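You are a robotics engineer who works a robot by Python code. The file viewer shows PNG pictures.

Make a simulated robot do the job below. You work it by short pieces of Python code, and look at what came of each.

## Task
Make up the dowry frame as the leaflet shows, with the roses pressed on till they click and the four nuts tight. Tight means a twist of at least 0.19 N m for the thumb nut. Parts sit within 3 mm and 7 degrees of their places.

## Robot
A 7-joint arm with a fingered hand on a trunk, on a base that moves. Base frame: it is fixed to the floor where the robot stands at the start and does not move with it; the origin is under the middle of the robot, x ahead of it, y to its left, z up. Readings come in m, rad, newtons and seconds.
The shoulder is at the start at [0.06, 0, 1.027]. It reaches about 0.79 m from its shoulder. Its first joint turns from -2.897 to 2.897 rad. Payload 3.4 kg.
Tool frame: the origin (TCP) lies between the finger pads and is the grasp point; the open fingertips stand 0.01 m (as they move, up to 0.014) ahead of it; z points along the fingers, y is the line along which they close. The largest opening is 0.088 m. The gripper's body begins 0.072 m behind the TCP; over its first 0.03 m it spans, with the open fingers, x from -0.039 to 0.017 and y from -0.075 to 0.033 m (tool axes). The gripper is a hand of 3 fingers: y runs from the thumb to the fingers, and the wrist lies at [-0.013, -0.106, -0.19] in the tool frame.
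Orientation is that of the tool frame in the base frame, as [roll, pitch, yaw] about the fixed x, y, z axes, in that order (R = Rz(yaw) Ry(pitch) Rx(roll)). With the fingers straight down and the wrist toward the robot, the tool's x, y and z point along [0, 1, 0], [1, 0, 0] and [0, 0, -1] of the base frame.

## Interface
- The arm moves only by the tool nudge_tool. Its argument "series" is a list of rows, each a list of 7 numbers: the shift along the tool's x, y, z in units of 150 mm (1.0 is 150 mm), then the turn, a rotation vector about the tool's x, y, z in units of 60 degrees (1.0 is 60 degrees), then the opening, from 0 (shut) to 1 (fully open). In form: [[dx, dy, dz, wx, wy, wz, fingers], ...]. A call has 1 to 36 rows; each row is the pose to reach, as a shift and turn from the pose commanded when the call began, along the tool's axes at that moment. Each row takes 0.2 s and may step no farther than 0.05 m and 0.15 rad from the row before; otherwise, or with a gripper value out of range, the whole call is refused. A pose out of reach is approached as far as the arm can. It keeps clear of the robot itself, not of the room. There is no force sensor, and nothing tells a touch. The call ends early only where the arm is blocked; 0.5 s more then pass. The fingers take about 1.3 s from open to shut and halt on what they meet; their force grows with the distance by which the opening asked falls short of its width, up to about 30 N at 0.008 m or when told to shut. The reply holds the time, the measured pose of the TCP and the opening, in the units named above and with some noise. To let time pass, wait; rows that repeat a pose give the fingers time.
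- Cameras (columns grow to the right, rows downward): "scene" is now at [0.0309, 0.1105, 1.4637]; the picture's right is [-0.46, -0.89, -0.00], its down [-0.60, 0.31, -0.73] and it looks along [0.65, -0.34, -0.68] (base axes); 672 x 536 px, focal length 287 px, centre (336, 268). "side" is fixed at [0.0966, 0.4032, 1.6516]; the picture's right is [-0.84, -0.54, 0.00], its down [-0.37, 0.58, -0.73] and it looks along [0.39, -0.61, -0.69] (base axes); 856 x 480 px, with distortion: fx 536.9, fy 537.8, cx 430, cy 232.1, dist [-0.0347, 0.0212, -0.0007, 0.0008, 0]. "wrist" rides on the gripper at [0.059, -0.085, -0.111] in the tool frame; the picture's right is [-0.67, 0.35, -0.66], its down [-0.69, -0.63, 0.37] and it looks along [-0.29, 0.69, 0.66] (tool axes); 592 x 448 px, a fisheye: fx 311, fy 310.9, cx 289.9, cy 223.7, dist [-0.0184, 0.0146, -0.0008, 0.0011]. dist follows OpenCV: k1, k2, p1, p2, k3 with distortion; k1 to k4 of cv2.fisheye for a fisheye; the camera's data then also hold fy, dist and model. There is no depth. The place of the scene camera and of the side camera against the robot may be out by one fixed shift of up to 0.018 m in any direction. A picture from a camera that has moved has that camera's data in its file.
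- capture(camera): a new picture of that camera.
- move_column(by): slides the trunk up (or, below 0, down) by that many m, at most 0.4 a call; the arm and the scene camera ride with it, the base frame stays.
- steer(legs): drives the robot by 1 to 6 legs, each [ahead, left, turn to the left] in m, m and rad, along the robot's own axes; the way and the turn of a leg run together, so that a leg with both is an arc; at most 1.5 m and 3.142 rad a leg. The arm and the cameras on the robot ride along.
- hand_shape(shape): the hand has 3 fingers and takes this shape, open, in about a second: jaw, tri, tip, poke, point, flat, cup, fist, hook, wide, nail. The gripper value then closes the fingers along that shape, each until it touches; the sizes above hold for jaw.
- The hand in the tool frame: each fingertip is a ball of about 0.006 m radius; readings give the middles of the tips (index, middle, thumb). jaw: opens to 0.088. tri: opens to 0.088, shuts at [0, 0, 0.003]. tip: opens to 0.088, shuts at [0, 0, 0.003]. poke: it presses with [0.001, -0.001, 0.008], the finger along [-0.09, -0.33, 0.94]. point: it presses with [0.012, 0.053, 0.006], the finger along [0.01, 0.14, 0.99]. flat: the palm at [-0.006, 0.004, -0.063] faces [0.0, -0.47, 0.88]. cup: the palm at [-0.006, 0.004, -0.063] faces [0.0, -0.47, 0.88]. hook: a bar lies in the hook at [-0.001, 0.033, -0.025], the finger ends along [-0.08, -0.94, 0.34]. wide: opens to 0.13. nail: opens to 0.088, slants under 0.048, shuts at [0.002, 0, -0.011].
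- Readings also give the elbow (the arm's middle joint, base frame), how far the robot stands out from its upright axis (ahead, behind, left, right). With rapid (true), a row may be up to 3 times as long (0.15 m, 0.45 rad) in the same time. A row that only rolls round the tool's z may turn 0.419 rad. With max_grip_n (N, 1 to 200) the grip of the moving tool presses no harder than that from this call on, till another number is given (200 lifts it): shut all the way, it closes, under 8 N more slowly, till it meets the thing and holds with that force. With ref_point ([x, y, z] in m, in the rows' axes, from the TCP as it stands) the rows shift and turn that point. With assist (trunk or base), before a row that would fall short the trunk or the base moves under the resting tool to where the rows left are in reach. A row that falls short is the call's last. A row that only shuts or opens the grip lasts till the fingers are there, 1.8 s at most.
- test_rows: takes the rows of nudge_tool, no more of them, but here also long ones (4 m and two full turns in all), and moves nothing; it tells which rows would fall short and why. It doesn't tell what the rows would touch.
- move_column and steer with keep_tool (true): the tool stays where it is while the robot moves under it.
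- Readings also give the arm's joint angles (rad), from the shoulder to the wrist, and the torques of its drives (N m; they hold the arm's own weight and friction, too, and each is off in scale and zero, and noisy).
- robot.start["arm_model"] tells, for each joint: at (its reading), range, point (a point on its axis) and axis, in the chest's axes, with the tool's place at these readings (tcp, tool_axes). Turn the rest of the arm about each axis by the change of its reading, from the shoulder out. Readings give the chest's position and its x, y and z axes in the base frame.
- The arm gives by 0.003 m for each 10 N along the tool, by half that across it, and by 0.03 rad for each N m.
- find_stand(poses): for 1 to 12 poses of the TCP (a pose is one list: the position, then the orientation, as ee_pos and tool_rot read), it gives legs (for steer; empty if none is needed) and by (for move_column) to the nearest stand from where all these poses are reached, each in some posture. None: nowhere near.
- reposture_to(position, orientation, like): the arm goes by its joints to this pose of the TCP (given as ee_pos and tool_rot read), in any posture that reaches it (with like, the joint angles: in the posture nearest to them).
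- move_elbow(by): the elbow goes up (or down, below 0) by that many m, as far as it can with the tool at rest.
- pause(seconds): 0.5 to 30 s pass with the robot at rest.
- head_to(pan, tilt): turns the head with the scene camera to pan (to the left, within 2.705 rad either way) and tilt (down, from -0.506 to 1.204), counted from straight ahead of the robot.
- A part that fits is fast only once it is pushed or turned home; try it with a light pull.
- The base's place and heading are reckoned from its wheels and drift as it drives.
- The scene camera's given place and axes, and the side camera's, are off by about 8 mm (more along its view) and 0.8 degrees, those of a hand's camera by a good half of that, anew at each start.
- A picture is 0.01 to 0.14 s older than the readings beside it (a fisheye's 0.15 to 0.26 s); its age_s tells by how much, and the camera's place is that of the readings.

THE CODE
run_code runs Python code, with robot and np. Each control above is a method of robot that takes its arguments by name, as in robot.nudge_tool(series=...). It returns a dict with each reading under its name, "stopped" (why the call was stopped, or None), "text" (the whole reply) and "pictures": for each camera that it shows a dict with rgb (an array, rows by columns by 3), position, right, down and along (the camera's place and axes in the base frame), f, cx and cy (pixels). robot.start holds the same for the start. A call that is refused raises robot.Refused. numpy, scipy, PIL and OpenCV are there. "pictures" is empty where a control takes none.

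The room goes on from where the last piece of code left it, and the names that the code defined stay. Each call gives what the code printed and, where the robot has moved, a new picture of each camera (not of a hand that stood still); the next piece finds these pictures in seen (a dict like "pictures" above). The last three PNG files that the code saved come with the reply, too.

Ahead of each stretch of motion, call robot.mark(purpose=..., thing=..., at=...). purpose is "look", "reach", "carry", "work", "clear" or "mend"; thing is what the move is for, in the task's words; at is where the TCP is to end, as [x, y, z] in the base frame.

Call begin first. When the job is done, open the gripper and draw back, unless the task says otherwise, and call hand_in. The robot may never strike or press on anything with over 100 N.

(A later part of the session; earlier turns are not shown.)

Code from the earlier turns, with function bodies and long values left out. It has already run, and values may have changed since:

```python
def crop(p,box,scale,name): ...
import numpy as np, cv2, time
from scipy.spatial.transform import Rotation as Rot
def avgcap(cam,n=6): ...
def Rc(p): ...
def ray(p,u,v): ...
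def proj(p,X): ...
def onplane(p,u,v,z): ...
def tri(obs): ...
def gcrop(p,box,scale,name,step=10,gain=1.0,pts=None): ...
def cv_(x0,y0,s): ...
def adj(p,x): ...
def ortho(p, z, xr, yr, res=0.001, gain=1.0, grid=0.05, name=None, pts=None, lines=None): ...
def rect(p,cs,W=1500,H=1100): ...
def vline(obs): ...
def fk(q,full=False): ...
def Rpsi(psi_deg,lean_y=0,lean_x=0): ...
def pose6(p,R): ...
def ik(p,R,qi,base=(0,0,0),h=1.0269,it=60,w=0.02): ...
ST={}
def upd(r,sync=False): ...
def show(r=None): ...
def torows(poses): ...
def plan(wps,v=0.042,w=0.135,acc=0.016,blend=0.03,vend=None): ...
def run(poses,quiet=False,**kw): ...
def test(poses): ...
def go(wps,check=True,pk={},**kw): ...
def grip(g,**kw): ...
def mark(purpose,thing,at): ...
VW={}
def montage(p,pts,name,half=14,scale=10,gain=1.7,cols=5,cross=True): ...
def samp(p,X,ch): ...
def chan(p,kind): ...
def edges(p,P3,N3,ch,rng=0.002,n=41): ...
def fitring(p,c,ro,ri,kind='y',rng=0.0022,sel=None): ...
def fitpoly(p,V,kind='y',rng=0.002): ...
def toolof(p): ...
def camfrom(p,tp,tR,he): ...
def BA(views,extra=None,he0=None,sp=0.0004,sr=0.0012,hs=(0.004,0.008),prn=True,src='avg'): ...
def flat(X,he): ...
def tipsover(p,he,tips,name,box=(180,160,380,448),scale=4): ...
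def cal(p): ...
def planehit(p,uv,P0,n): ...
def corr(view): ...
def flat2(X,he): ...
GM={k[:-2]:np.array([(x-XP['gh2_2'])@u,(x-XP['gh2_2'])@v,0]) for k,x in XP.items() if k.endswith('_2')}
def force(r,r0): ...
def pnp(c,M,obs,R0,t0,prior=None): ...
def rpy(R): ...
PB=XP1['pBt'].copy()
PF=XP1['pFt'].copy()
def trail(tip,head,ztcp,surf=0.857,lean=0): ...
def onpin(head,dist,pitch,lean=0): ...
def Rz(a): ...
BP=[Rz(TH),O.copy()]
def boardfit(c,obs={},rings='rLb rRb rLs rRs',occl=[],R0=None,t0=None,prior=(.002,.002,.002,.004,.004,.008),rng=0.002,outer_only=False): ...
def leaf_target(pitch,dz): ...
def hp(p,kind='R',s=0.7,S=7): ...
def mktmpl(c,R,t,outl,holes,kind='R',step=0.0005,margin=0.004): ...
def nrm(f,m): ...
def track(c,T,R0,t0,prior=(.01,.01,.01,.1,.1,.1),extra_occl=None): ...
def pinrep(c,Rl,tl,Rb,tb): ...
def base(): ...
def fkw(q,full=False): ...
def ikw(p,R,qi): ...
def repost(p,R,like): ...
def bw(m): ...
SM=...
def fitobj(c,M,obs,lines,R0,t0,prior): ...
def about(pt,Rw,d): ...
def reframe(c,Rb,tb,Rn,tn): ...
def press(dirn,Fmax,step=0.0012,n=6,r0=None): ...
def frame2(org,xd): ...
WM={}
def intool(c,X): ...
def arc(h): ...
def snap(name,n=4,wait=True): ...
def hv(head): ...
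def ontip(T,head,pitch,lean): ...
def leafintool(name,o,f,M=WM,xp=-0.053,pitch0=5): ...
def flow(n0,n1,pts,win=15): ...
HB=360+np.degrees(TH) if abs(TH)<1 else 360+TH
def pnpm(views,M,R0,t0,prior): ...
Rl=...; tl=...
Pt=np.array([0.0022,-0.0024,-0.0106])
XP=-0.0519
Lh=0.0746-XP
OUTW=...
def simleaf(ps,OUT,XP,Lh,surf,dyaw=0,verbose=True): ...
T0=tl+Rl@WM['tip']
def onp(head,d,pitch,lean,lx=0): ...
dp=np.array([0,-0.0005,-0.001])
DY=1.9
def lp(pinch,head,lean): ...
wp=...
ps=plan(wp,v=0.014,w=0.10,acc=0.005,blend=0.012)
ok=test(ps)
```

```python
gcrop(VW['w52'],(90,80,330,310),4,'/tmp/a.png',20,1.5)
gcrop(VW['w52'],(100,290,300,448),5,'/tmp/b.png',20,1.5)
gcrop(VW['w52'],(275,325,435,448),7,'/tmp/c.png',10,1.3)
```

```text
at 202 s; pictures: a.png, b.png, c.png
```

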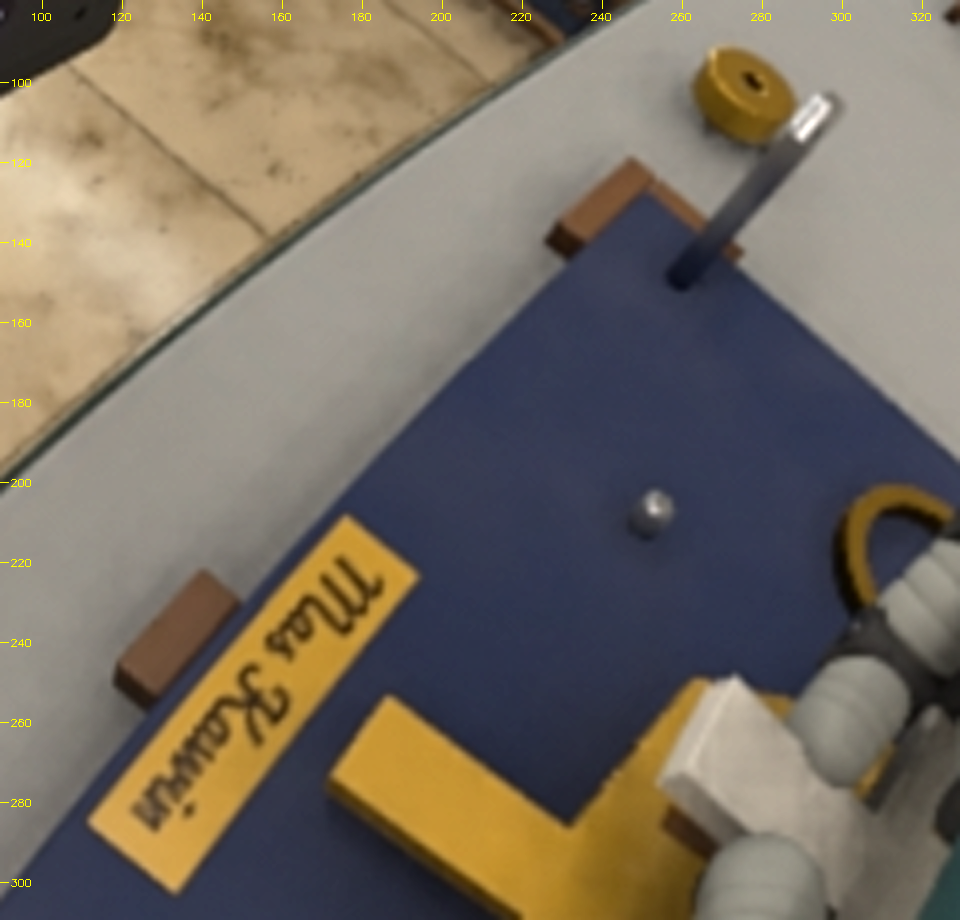

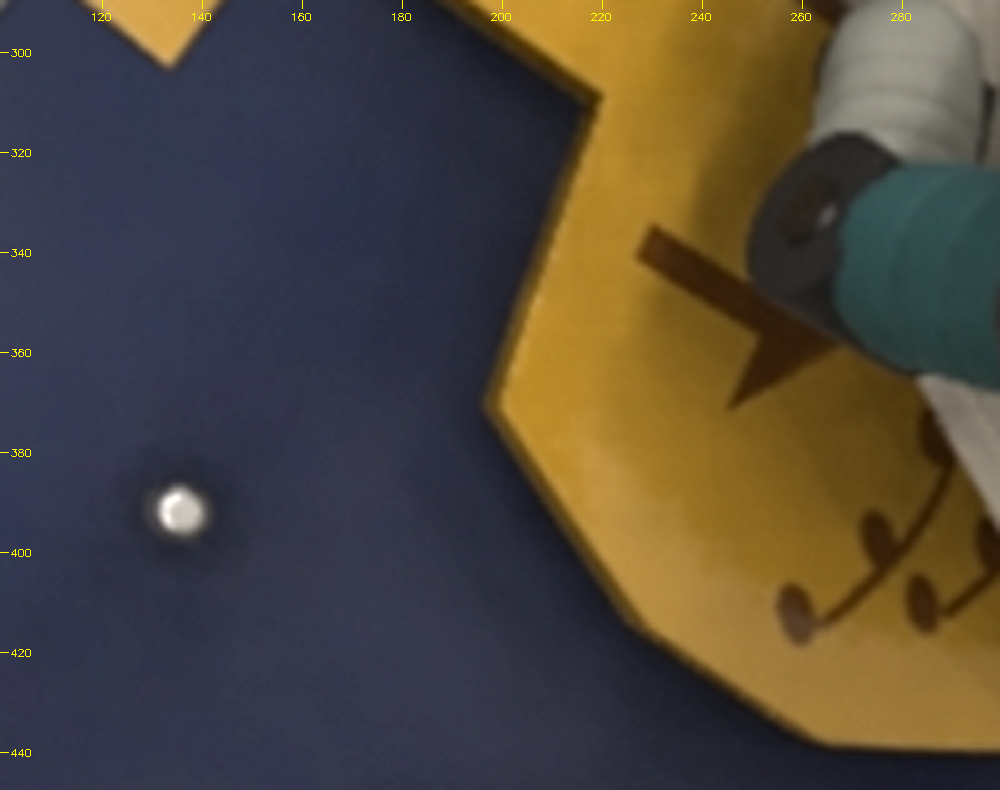

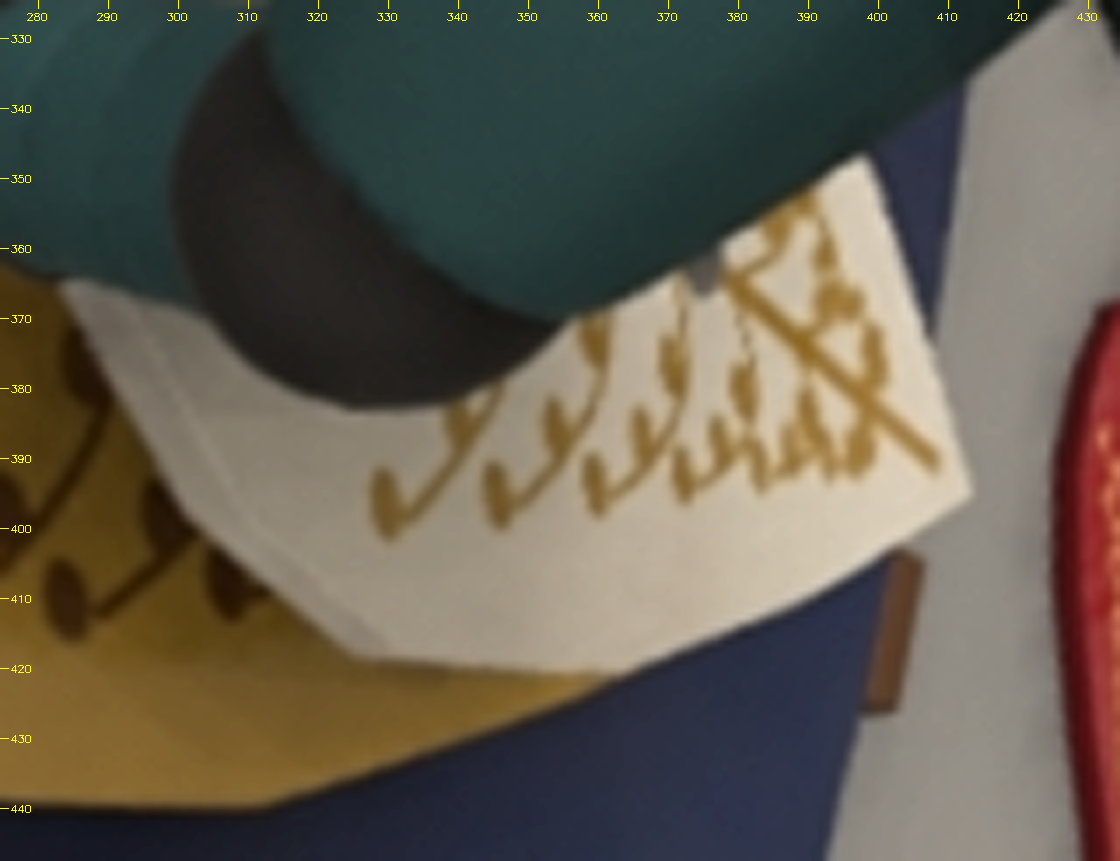

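```python
c=cal(VW['w52']); fa=cv_(90,80,4); fb=cv_(100,290,5); fc=cv_(275,325,7); f0=cv_(200,200,4)
ob=dict(np1=fa(421,576),np2=fa(176,895),np3=fa(86,821),np4=fa(347,514),stL=fa(656,509),stR=fb(182,511),FLb=fa(681,277),FLt=fa(826,103))
Rb,tb=boardfit(c,ob,'',[])
ol=dict(ep=f0(298,194),em=f0(239,289),np=f0(434,334),nm=f0(398,429),v2m=fc(229,517),v3m=fc(392,659),tip=fc(973,493),b1m=fc(386,502),b2m=fc(497,494),b3m=fc(596,484),vt=fc(937,467))
c,Rl,tl=leafintool('w52',ol,lambda a,b:(a,b),pitch0=2)
pb,pf=pinrep(c,Rl,tl,Rb,tb)
# gold leaf as a check
og=dict(gsL=fa(390,694),gsR=fa(328,773),gnL=fa(571,827),gnR=fb(603,94),gv1R=fb(499,404),gv2R=fb(645,622),grR=fb(729,411))
Rg_,tg_,res=pnp(c,GM,og,Rb,tb+Rb@[-0.021,0,0.0085],prior=np.array([.003,.003,.0003,.003,.003,.03])); print(res); print('gold lower hole in board',np.round(Rb.T@(tg_-tb)*1e3,1),rpy(Rb.T@Rg_))
```

```text
board shift [-0.2 -3.   0.1  0.6 -0.9  0.1] edge pts 0 med px None {'np1': [-0.5, -0.2], 'np2': [0.1, -0.4], 'np3': [0.3, 0.1], 'np4': [-0.5, 0.1], 'stL': [0.1, -0.2], 'stR': [-0.1, 0.1], 'FLb': [-1.1, 0.0], 'FLt': [0.2, 0.2]}
{'ep': [-0.7, 0.0], 'em': [1.4, -0.2], 'np': [0.5, -0.1], 'nm': [-0.3, 0.7], 'v2m': [0.9, -0.3], 'v3m': [1.6, 0.0], 'tip': [-0.0, 0.1], 'b1m': [-1.1, 1.1], 'b2m': [-1.1, -0.1], 'b3m': [-0.9, 0.1], 'vt': [0.5, -0.2]}
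w52 stem top in tool [  3.4  -2.8 -13.1] rel rpy [-1.14  2.42  1.  ] world [ 0.5446 -0.2373  0.9078] [-1.08  9.43 -4.72] tip [ 0.6179 -0.2433  0.8956]
leaf [-1.08  9.43 -4.72] [ 0.5446 -0.2373  0.9078] pins in leaf [12.2 -1.5 -6.6] [-27.5  -2.  -13.2]
{'gsL': [-0.2, 0.3], 'gsR': [1.3, 0.3], 'gnL': [-0.0, 0.3], 'gnR': [0.2, -0.6], 'gv1R': [-0.7, -0.4], 'gv2R': [0.3, 0.2], 'grR': [-0.4, -0.3]}
gold lower hole in board [-21.6  -0.8  10.4] [0.02 0.11 0.64]
at 202 s; pictures: none, as the robot has not moved
```

```python
def rx(v): return Rot.from_rotvec(np.radians(v)).as_matrix()
Xp=np.array([XP,0,-0.002]); pn0=tl+Rl@Xp
mid=(pb+pf)/2
yawfix=np.degrees(np.arctan2(Rb[1,0],Rb[0,0])-np.arctan2(Rl[1,0],Rl[0,0])); print(yawfix)
pc0,Rc0=ST['pc'].copy(),ST['Rc'].copy(); pcp=pc0+Rc0@Pt
def seat(du,ztop,lean,dv=0):
    pn=mid+Rb@[XP+du,dv,0]; pn[2]=ztop-0.002
    R=rx([0,0,yawfix])@Rc0@rx([0,lean-7,0])@rx([-1.0*(7-lean)/7,0,0])
    return (pcp+(pn-pn0)-R@Pt,R,0.0)
print(rpy(seat(0,0.9,0)[1]@(c['tR'].T@Rc0).T@(c['tR'].T@Rl)))
mark('work','white leaf',seat(0,0.8838,0)[0])
ps=[seat(0.007,0.913,6),seat(0.0055,0.910,4),seat(0.0035,0.9085,3),seat(0.0015,0.908,2),seat(0,0.9075,2),seat(-0.0005,0.906,1),seat(0,0.904,0),seat(0,0.902,0),seat(0,0.900,0)]
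r0=ST['r']; r=run(ps); print(force(r,r0))
p=snap('w53'); show(); gcrop(p,(200,200,440,448),4,'/tmp/a.png',20,1.5)
```

```text
0.8619978175596457
[-0.21  2.41 -3.82]
t 204.8 stop None p [0.4863, -0.2321, 0.8866] err mm [-0.1  0.5  1.2] deg [-0.05 -0.05 -0.01] gap 0.0088 tips [[0.0028, 0.0082, -0.0094], [-0.0061, -0.0014, -0.0492], [0.0017, -0.0139, -0.013]]
   q [1.421, 1.155, 1.564, 2.135, -0.607, 0.984, -1.138] tau [-0.26, -6.04, 5.65, -1.2, 0.4, -0.14, 0.02] base [0.109, -0.2492, -0.075] chest z 1.026
[-0.04446876 -1.19064722  2.27799967]
t 205.3 stop None p [0.4862, -0.2321, 0.8865] err mm [-0.2  0.5  1.1] deg [-0.05 -0.05 -0.01] gap 0.0088 tips [[0.0028, 0.0082, -0.0094], [-0.0061, -0.0014, -0.0492], [0.0017, -0.0139, -0.013]]
   q [1.421, 1.155, 1.564, 2.135, -0.609, 0.984, -1.138] tau [-0.14, -6.6, 5.86, -1.47, 0.45, -0.04, 0.05] base [0.109, -0.2492, -0.075] chest z 1.026
at 205 s; pictures: scene, wrist, side, a.png
```

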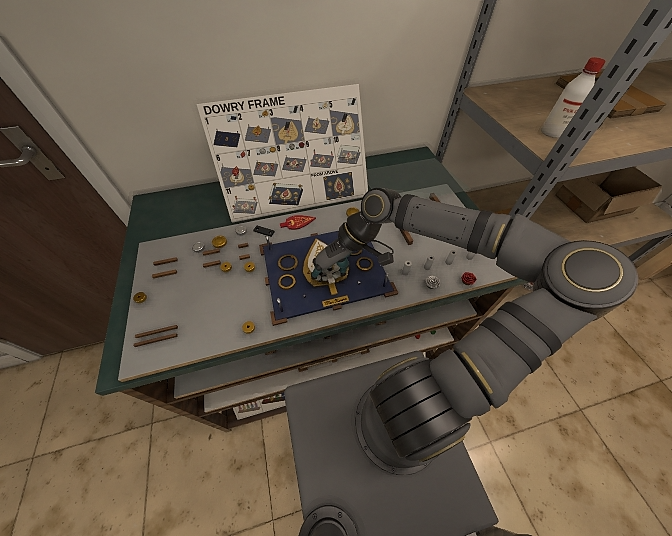

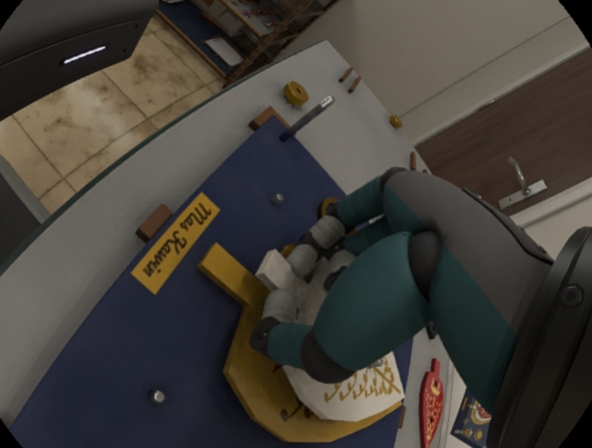

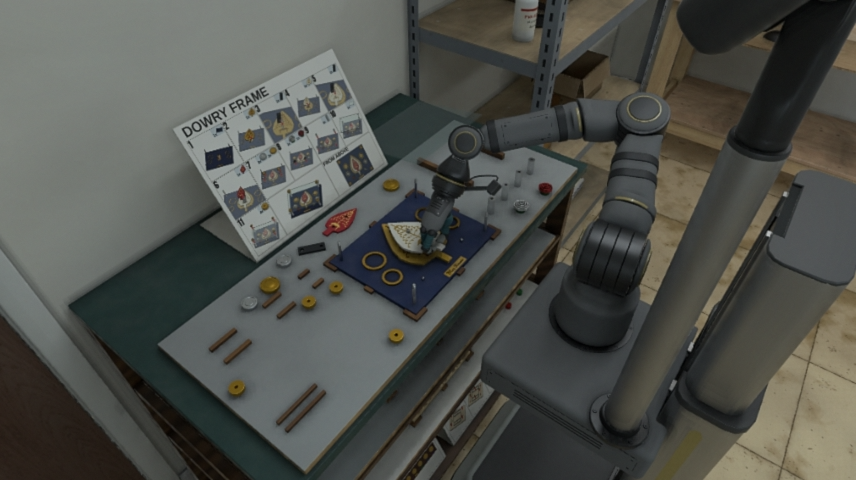

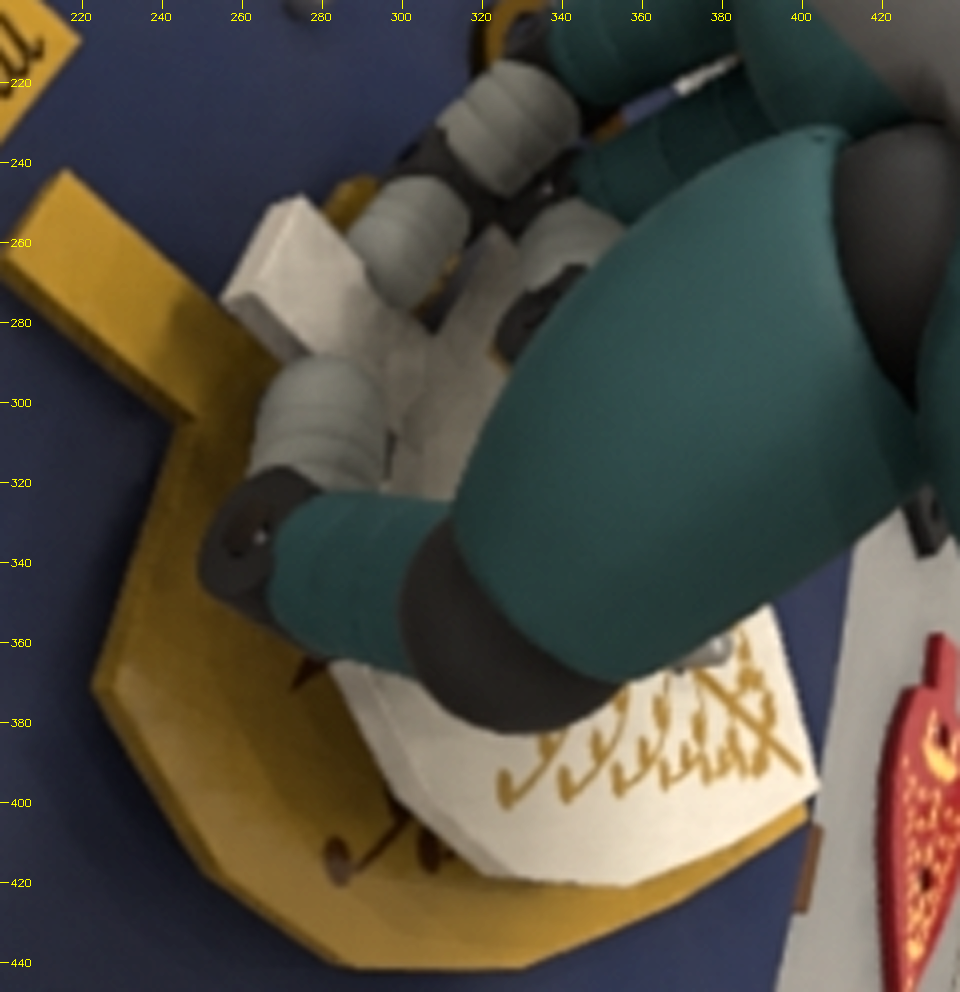

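```python
r0=ST['r']
r=run([seat(0,z,0) for z in (0.897,0.893,0.889,0.886,0.8845)]); print(force(r,r0))
print({k:np.round(v*1e3,1).tolist() for k,v in SM.items()})
gcrop(VW['w49'],(165,70,255,160),9,'/tmp/a.png',10,2.5)
gcrop(VW['w50'],(180,50,270,140),9,'/tmp/b.png',10,2.5)
```

```text
t 206.6 stop None p [0.4866, -0.232, 0.8716] err mm [0.2 0.6 1.7] deg [-0.05  0.   -0.01] gap 0.0088 tips [[0.0028, 0.0082, -0.0094], [-0.0061, -0.0014, -0.0492], [0.0017, -0.0139, -0.013]]
   q [1.403, 1.168, 1.517, 2.138, -0.632, 0.953, -1.15] tau [-0.4, -6.36, 5.42, -1.78, 0.2, -0.24, -0.03] base [0.109, -0.2492, -0.075] chest z 1.026
[-1.3532519  -0.11133891  1.936873  ]
{'h1': [20.0, 0.0, 0.0], 'h2': [-20.0, 0.0, 0.0], 'cL': [28.0, 10.0, 0.0], 'cR': [28.0, -10.0, 0.0], 'cRb': [28.0, -10.0, 5.0], 'cLb': [28.0, 10.0, 5.0], 'dL': [-28.0, 10.0, 0.0], 'dR': [-28.0, -10.0, 0.0], 'dRb': [-28.0, -10.0, 5.0], 'h1b': [20.0, 0.0, 5.0], 'h2b': [-20.0, 0.0, 5.0]}
at 207 s; pictures: scene, wrist, side, a.png, b.png
```

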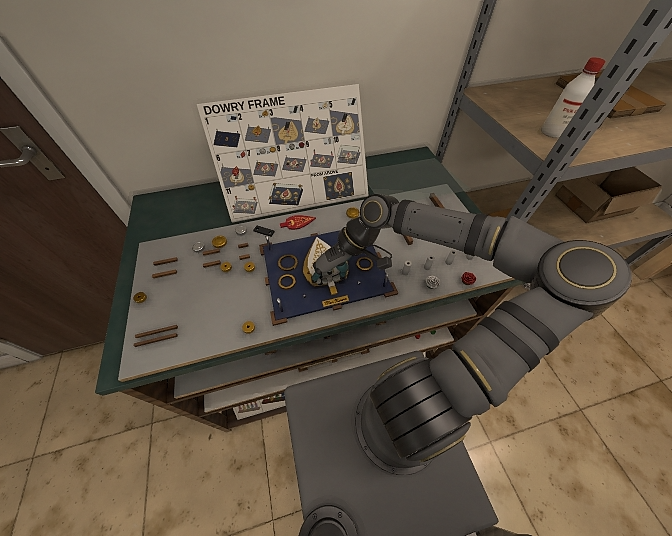

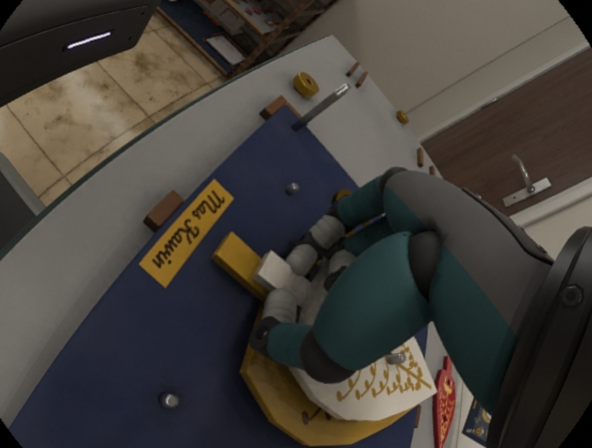

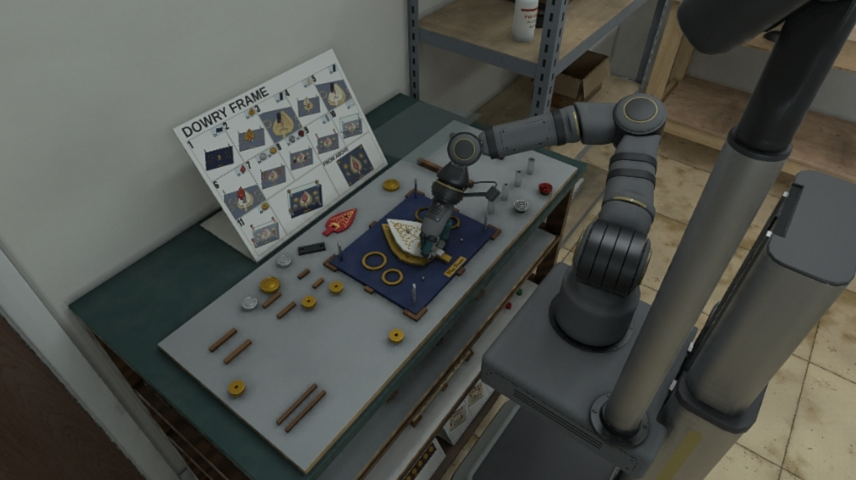

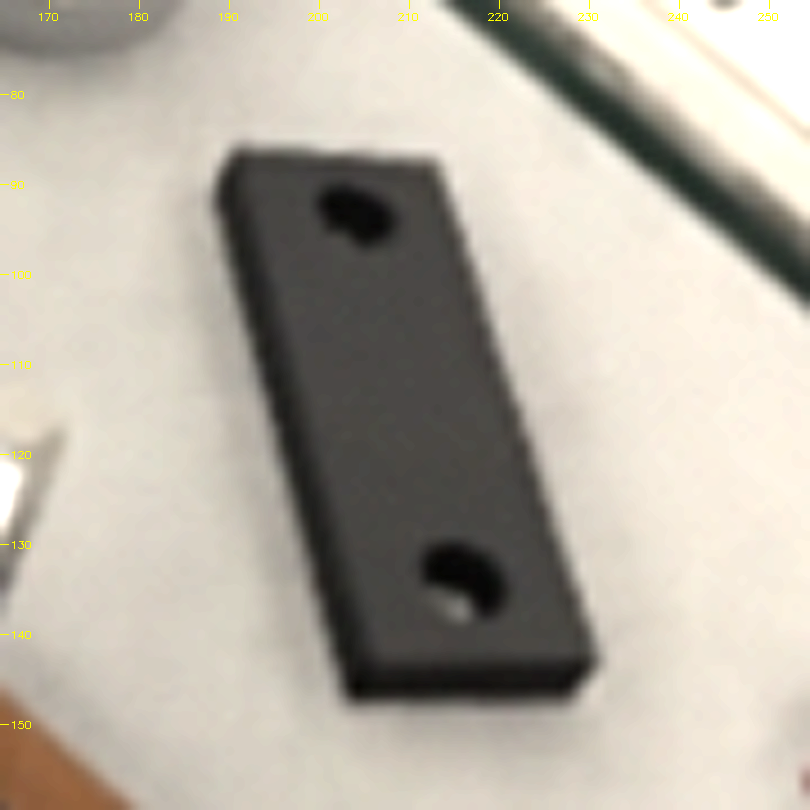

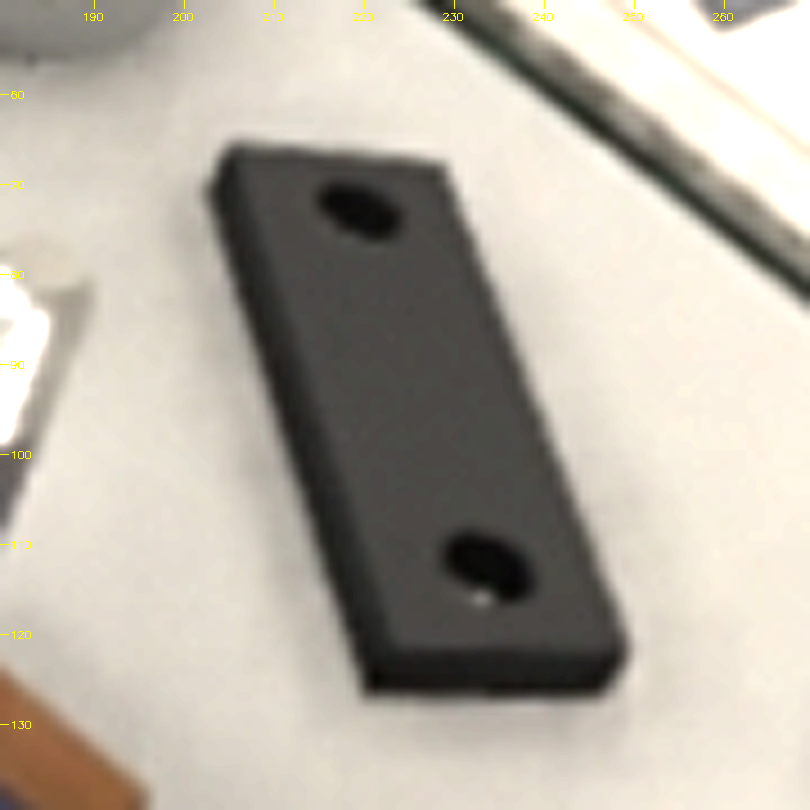

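```python
for nm,f,ob in (('w49',cv_(165,70,9),dict(cL=(236,147),cR=(438,159),dR=(601,660),dL=(373,662),h1=(358,214),h2=(464,582))),('w50',cv_(180,50,9),dict(cL=(233,143),cR=(446,163),dR=(630,648),dL=(393,651),h1=(361,211),h2=(488,566)))):
    c=cal(VW[nm]); Rs,ts,res=pnp(c,SM,{k:f(*v) for k,v in ob.items()},Rz(np.radians(50)) if abs(Rz(np.pi/2)[0,0])<1e-6 else Rz(50),np.array([0.71,-0.116,0.8608]),prior=np.array([.02,.02,.0004,.003,.003,.3])); print(nm,np.round(ts,4),rpy(Rs),res)
mark('clear','white leaf',ST['pc']+[0,0,0.05])
r=run([(ST['pc']+[0,0,0.001],ST['Rc'],0.3)]*2+[(ST['pc']+[0,0,0.004],ST['Rc'],0.3)])
p=snap('w54',wait=False); gcrop(p,(200,200,460,448),4,'/tmp/a.png',20,1.5)
```

```text
w49 [ 0.7156 -0.1192  0.8607] [ 0.000e+00 -3.000e-02  4.914e+01] {'cL': [-0.3, -0.2], 'cR': [0.4, 0.1], 'dR': [0.1, 0.0], 'dL': [-0.1, 0.0], 'h1': [-0.1, 0.2], 'h2': [0.1, -0.3]}
w50 [ 0.7159 -0.1188  0.8605] [-1.0e-02  3.0e-02  4.9e+01] {'cL': [-0.4, -0.2], 'cR': [0.1, -0.2], 'dR': [0.5, 0.4], 'dL': [-0.1, -0.5], 'h1': [0.1, 0.1], 'h2': [-0.1, 0.2]}
t 208.4 stop None p [0.4878, -0.2303, 0.8735] err mm [ 1.4  2.3 -0.4] deg [-0.05 -0.05 -0.01] gap 0.0266 tips [[0.001, 0.0191, -0.0094], [-0.0067, -0.0026, -0.0405], [0.0012, -0.0205, -0.0116]]
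   q [1.405, 1.162, 1.529, 2.14, -0.627, 0.956, -1.145] tau [0.13, -7.0, 6.11, -1.58, 0.45, -0.08, 0.07] base [0.109, -0.2492, -0.075] chest z 1.026
at 208 s; pictures: scene, wrist, side, a.png
```

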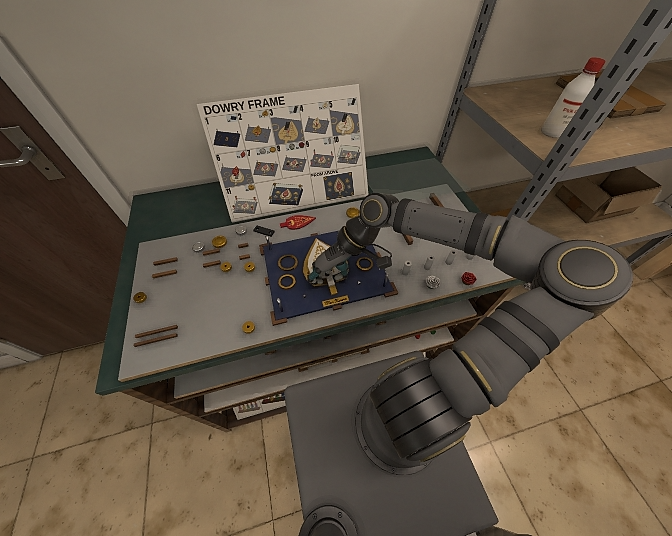

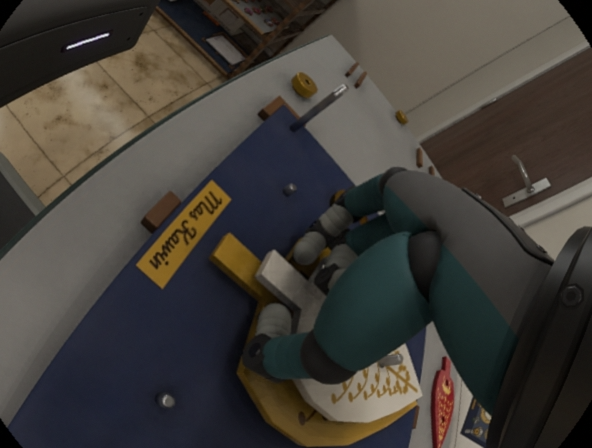

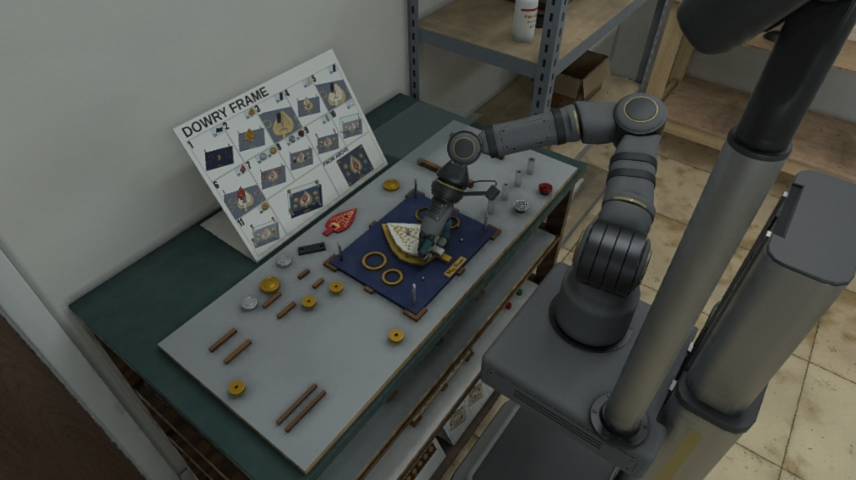

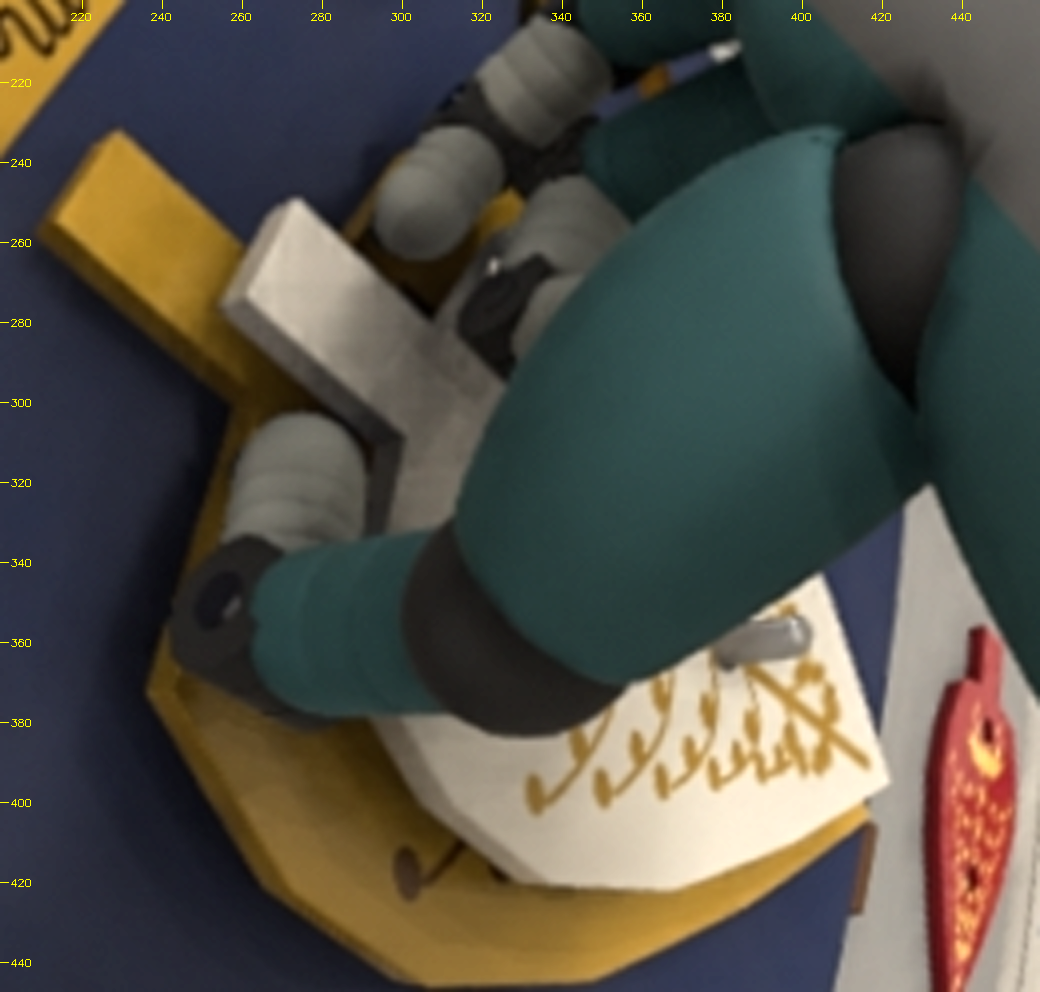

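```python
Rs_=Rpsi(-41,lean_x=-4)
cs=np.array([0.7158,-0.118,0.858]); Ps=np.array([0.0025,-0.002,-0.008])
pg=cs-Rs_@Ps; pg[2]=0.8498
mark('reach','black spacer',pg)
wp=[(ST['pc']+[0,0,0.05],ST['Rc'],0.35),([0.60,-0.17,0.945],Rpsi(20),0.35),([0.70,-0.125,0.925],Rs_,0.35),(pg+[0,0,0.028],Rs_,0.35)]
r=go(wp,pk=dict(v=0.04,w=0.14,acc=0.014,blend=0.03))
p=snap('w55'); show(); gcrop(p,(180,200,380,380),5,'/tmp/a.png',20,1.8)
```

```text
t 213.8 stop None p [0.7151, -0.1217, 0.8797] err mm [-1.  -0.1  1.9] deg [-0.28  0.11 -0.18] gap 0.0304 tips [[0.0008, 0.0214, -0.01], [-0.0067, -0.0026, -0.0405], [0.0009, -0.0229, -0.0113]]
   q [-0.223, 0.82, 0.412, 1.316, -1.166, 1.045, 1.745] tau [0.16, -12.63, 1.69, -4.12, -0.4, -0.02, 0.04] base [0.109, -0.2492, -0.075] chest z 1.0271
t 214.3 stop None p [0.7151, -0.1217, 0.8798] err mm [-1.  -0.1  2. ] deg [-0.28  0.11 -0.18] gap 0.0304 tips [[0.0008, 0.0214, -0.01], [-0.0067, -0.0026, -0.0405], [0.0009, -0.0229, -0.0113]]
   q [-0.223, 0.82, 0.412, 1.318, -1.166, 1.047, 1.745] tau [-0.14, -12.15, 1.75, -4.42, -0.44, 0.05, 0.03] base [0.109, -0.2492, -0.075] chest z 1.0271
at 214 s; pictures: scene, wrist, side, a.png
```

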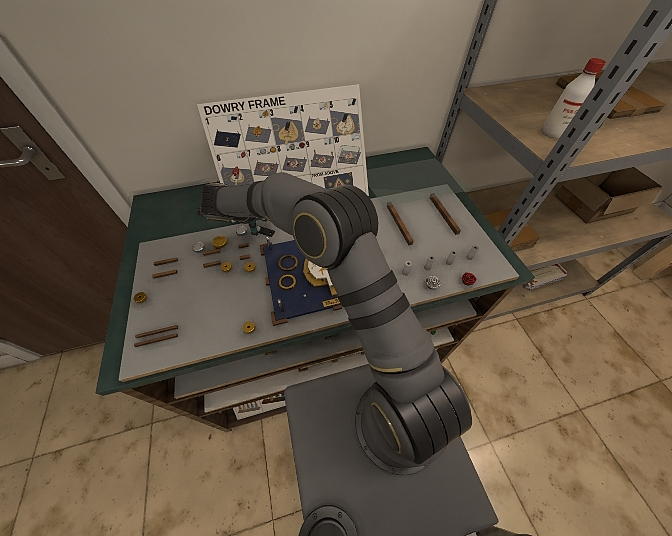

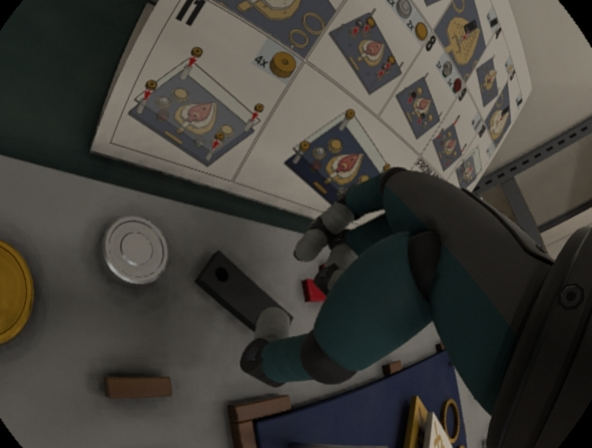

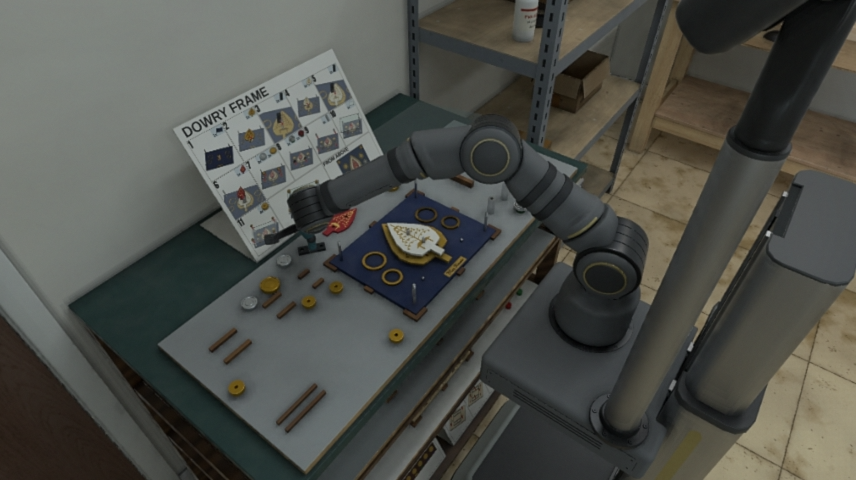

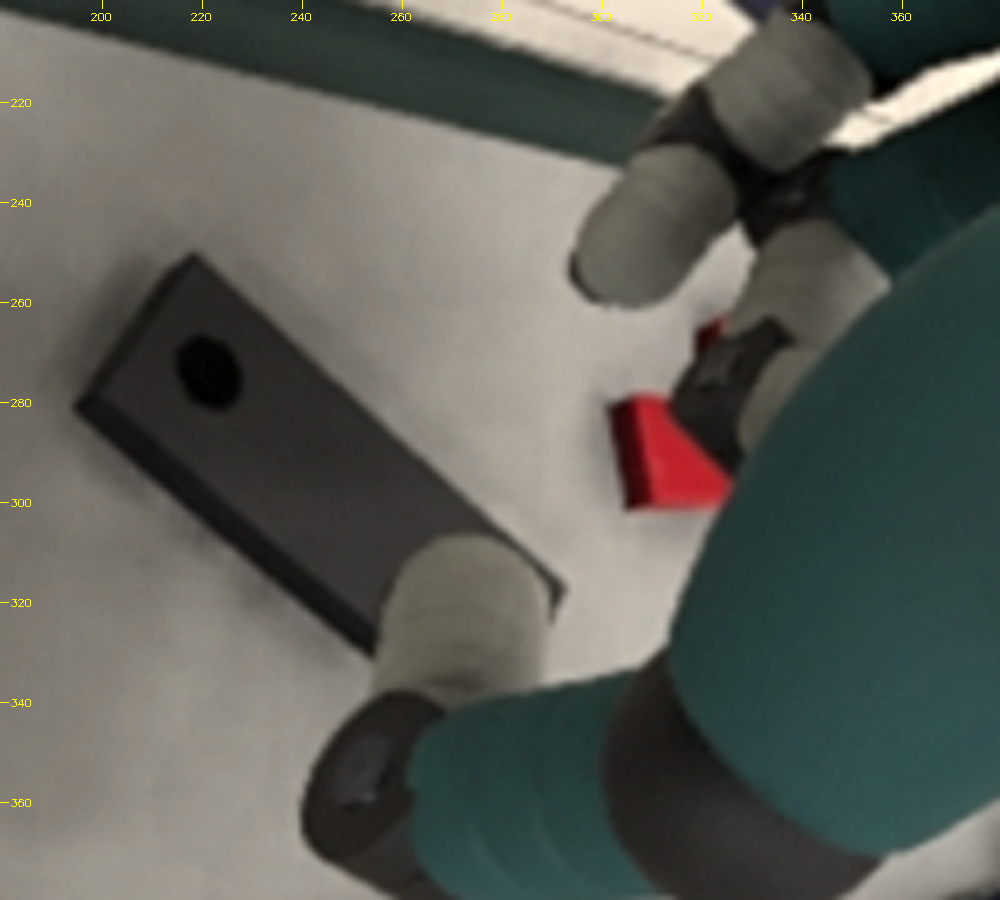

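```python
c=cal(VW['w55']); f=cv_(180,200,5)
ob={k:f(*v) for k,v in dict(h1=(209,371),cL=(197,252),cR=(101,400),dL=(568,590),cRb=(73,406)).items()}
Rs,ts,res=pnp(c,SM,ob,Rpsi(-41),np.array([0.7157,-0.119,0.8607]),prior=np.array([.01,.01,.0005,.003,.003,.1])); print(np.round(ts,4),rpy(Rs),res)
dp=ST['pc']-c['tp']; print(dp)
ps_=np.degrees(np.arctan2(Rs[1,1],Rs[0,1])); Rs_=Rpsi(ps_,lean_x=-4)
pg=ts-Rs_@Ps+dp*[1,1,0]; pg[2]=0.8495; print(pg,ps_)
r0=ST['r']
r=go([(pg+[0,0,0.012],Rs_,0.35),(pg,Rs_,0.35,0.008)],pk=dict(v=0.014,acc=0.008,blend=0.005)); print(force(r,r0))
r=grip(0.0,max_grip_n=6)
p0=ST['pc'].copy()
mark('carry','black spacer',[0.536,-0.2355,0.88])
r=run([(p0+[0,0,h],Rs_,0.0) for h in (0.005,0.013,0.021,0.03)])
p=snap('w56'); show(); gcrop(p,(200,200,380,380),5,'/tmp/a.png',20,1.8)
```

```text
[ 0.7135 -0.1192  0.8609] [ 1.80e+02 -1.00e-02  4.87e+01] {'h1': [0.0, 0.7], 'cL': [0.1, -0.0], 'cR': [-0.4, -1.5], 'dL': [-0.1, -0.1], 'cRb': [0.3, 0.1]}
[ 0.00122113  0.00041781 -0.00175896]
[ 0.71494623 -0.12238928  0.8495    ] -41.30299688922396
t 215.6 stop None p [0.7157, -0.1221, 0.8524] err mm [0.8 0.3 2.9] deg [-0.28  0.11  0.12] gap 0.0304 tips [[0.0008, 0.0214, -0.01], [-0.0067, -0.0026, -0.0405], [0.0009, -0.0229, -0.0113]]
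   q [-0.239, 0.864, 0.382, 1.333, -1.197, 1.004, 1.801] tau [-0.26, -11.93, 1.54, -4.34, -0.42, 0.01, 0.04] base [0.109, -0.2492, -0.075] chest z 1.0271
[-0.29503006 -0.00648768  0.54154661]
t 217.2 stop None p [0.7156, -0.1222, 0.8528] err mm [0.7 0.2 3.3] deg [-0.28  0.11  0.12] gap 0.015 tips [[0.003, 0.0118, -0.01], [-0.0071, -0.0033, -0.0454], [0.0035, -0.0159, -0.0108]]
   q [-0.239, 0.862, 0.382, 1.335, -1.197, 1.004, 1.801] tau [-0.21, -12.16, 1.69, -3.82, -0.3, -0.01, 0.04] base [0.109, -0.2492, -0.075] chest z 1.0271
t 218.5 stop None p [0.7142, -0.1233, 0.8814] err mm [-0.7 -0.9  1.9] deg [-0.12  0.12  0.12] gap 0.0148 tips [[0.0031, 0.013, -0.0097], [-0.0066, -0.0023, -0.0485], [0.003, -0.0163, -0.0108]]
   q [-0.227, 0.805, 0.4, 1.333, -1.155, 1.038, 1.744] tau [0.01, -12.57, 1.81, -4.72, -0.36, 0.13, -0.01] base [0.109, -0.2492, -0.075] chest z 1.0271
t 219.0 stop None p [0.7144, -0.1234, 0.8815] err mm [-0.5 -1.   2. ] deg [-0.21  0.2   0.12] gap 0.0148 tips [[0.0031, 0.013, -0.0097], [-0.0066, -0.0023, -0.0485], [0.003, -0.0163, -0.0108]]
   q [-0.227, 0.805, 0.4, 1.333, -1.155, 1.038, 1.744] tau [-0.16, -11.9, 1.62, -4.39, -0.44, 0.04, 0.03] base [0.109, -0.2492, -0.075] chest z 1.0271
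at 219 s; pictures: scene, wrist, side, a.png
```

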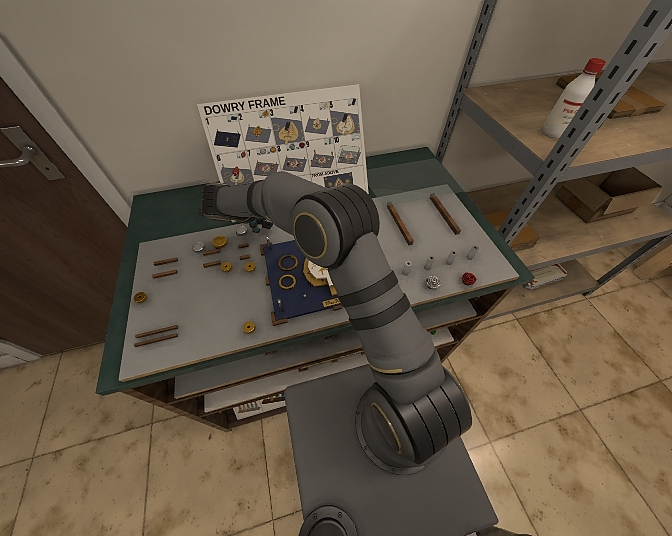

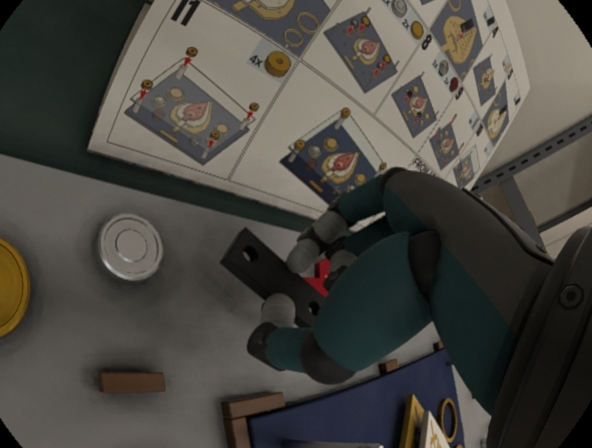

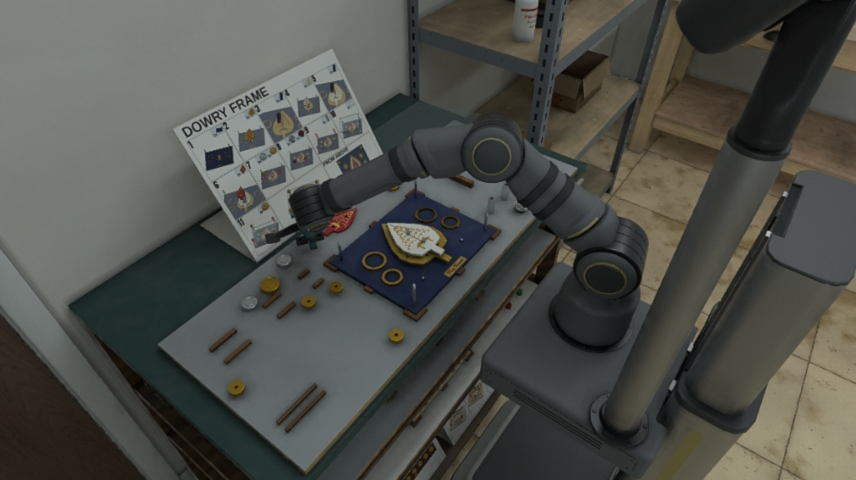

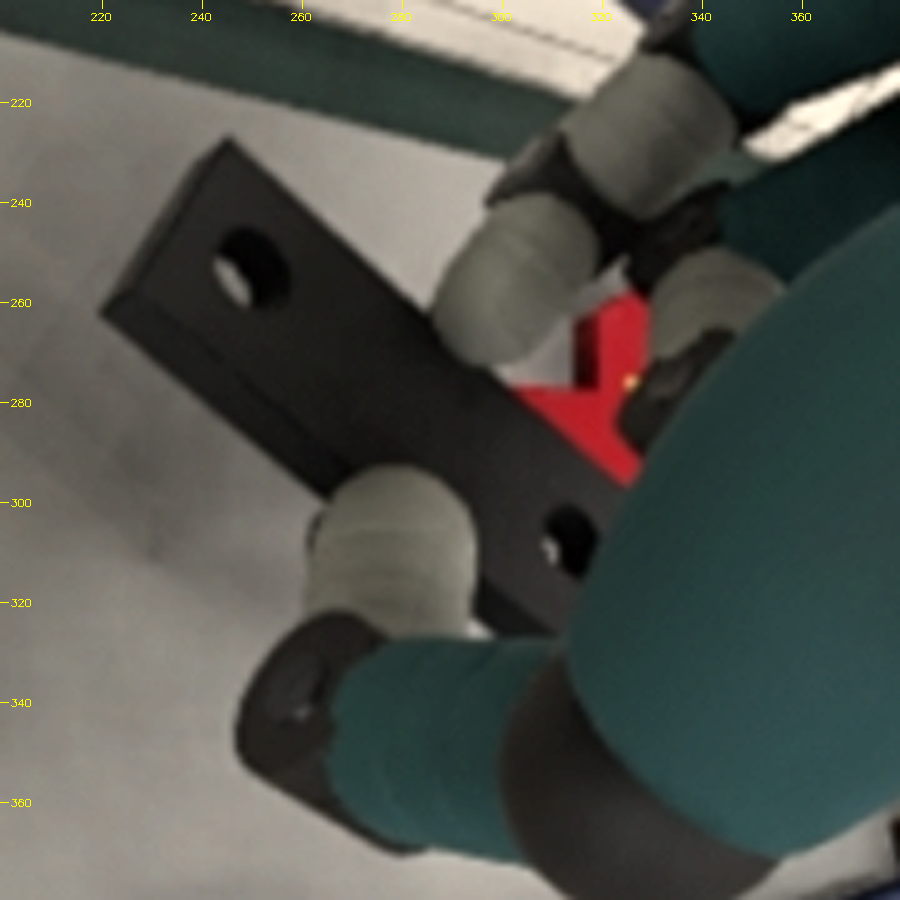

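```python
c=cal(VW['w56']); f=cv_(200,200,5)
obs_sp={k:f(*v) for k,v in dict(h1=(253,267),cL=(230,136),cR=(137,291),cRb=(100,313),h2=(571,541)).items()}
ln=[('cL','dL',f(620,482)),('cL','dL',f(400,288)),('cRb','dRb',f(320,494))]
Rs,ts=fitobj(c,SM,obs_sp,ln,c['tR']@rx([4,0,0]),c['tp']+c['tR']@[0.003,-0.002,-0.009],(.003,.003,.002,.05,.05,.05))
Rst=c['tR'].T@Rs; tst=intool(c,ts); print(np.round(tst*1e3,1),rpy(Rst))
Rgoal=Rpsi(HB-360-90)@Rst.T; mid0=(PB+PF)/2
def sp_at(ztop): return (np.r_[mid0[:2],ztop]-Rgoal@tst,Rgoal,0.0)
wp=[(ST['pc']+[-0.005,-0.005,0.04],Rs_,0.0),([0.62,-0.19,0.935],Rpsi(-70,lean_x=-4),0.0),sp_at(0.928),(*sp_at(0.9135),0.012)]
r=go(wp,pk=dict(v=0.035,w=0.13,acc=0.01,blend=0.025))
p=snap('w57'); show(); gcrop(p,(180,200,380,380),5,'/tmp/a.png',20,1.8)
```

```text
res px [ 0.1  0.6 -0.1 -0.4 -0.6 -0.   0.4 -0.   0.  -0.  -0.1 -0.1  0.1]
[ 3.3 -2.  -8.5] [ 4.96 -1.38 -1.89]
t 222.3 stop None p [0.5321, -0.2378, 0.9086] err mm [-0.1 -0.   3.5] deg [-0.05 -0.01  0.17] gap 0.0147 tips [[0.0032, 0.012, -0.0096], [-0.0066, -0.0023, -0.0485], [0.0031, -0.0163, -0.0111]]
   q [-0.138, 0.379, 0.344, 1.901, -0.78, 1.374, 2.442] tau [0.11, -8.01, 0.59, -4.13, -0.41, 0.33, -0.01] base [0.109, -0.2492, -0.075] chest z 1.0273
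t 222.8 stop None p [0.5323, -0.2378, 0.9086] err mm [ 0.1 -0.   3.5] deg [-0.05 -0.01  0.17] gap 0.0147 tips [[0.0032, 0.012, -0.0096], [-0.0066, -0.0023, -0.0485], [0.0031, -0.0163, -0.0111]]
   q [-0.138, 0.379, 0.344, 1.901, -0.78, 1.374, 2.442] tau [-0.15, -8.57, 0.79, -3.88, -0.38, 0.37, 0.03] base [0.109, -0.2492, -0.075] chest z 1.0273
at 223 s; pictures: scene, wrist, side, a.png
```

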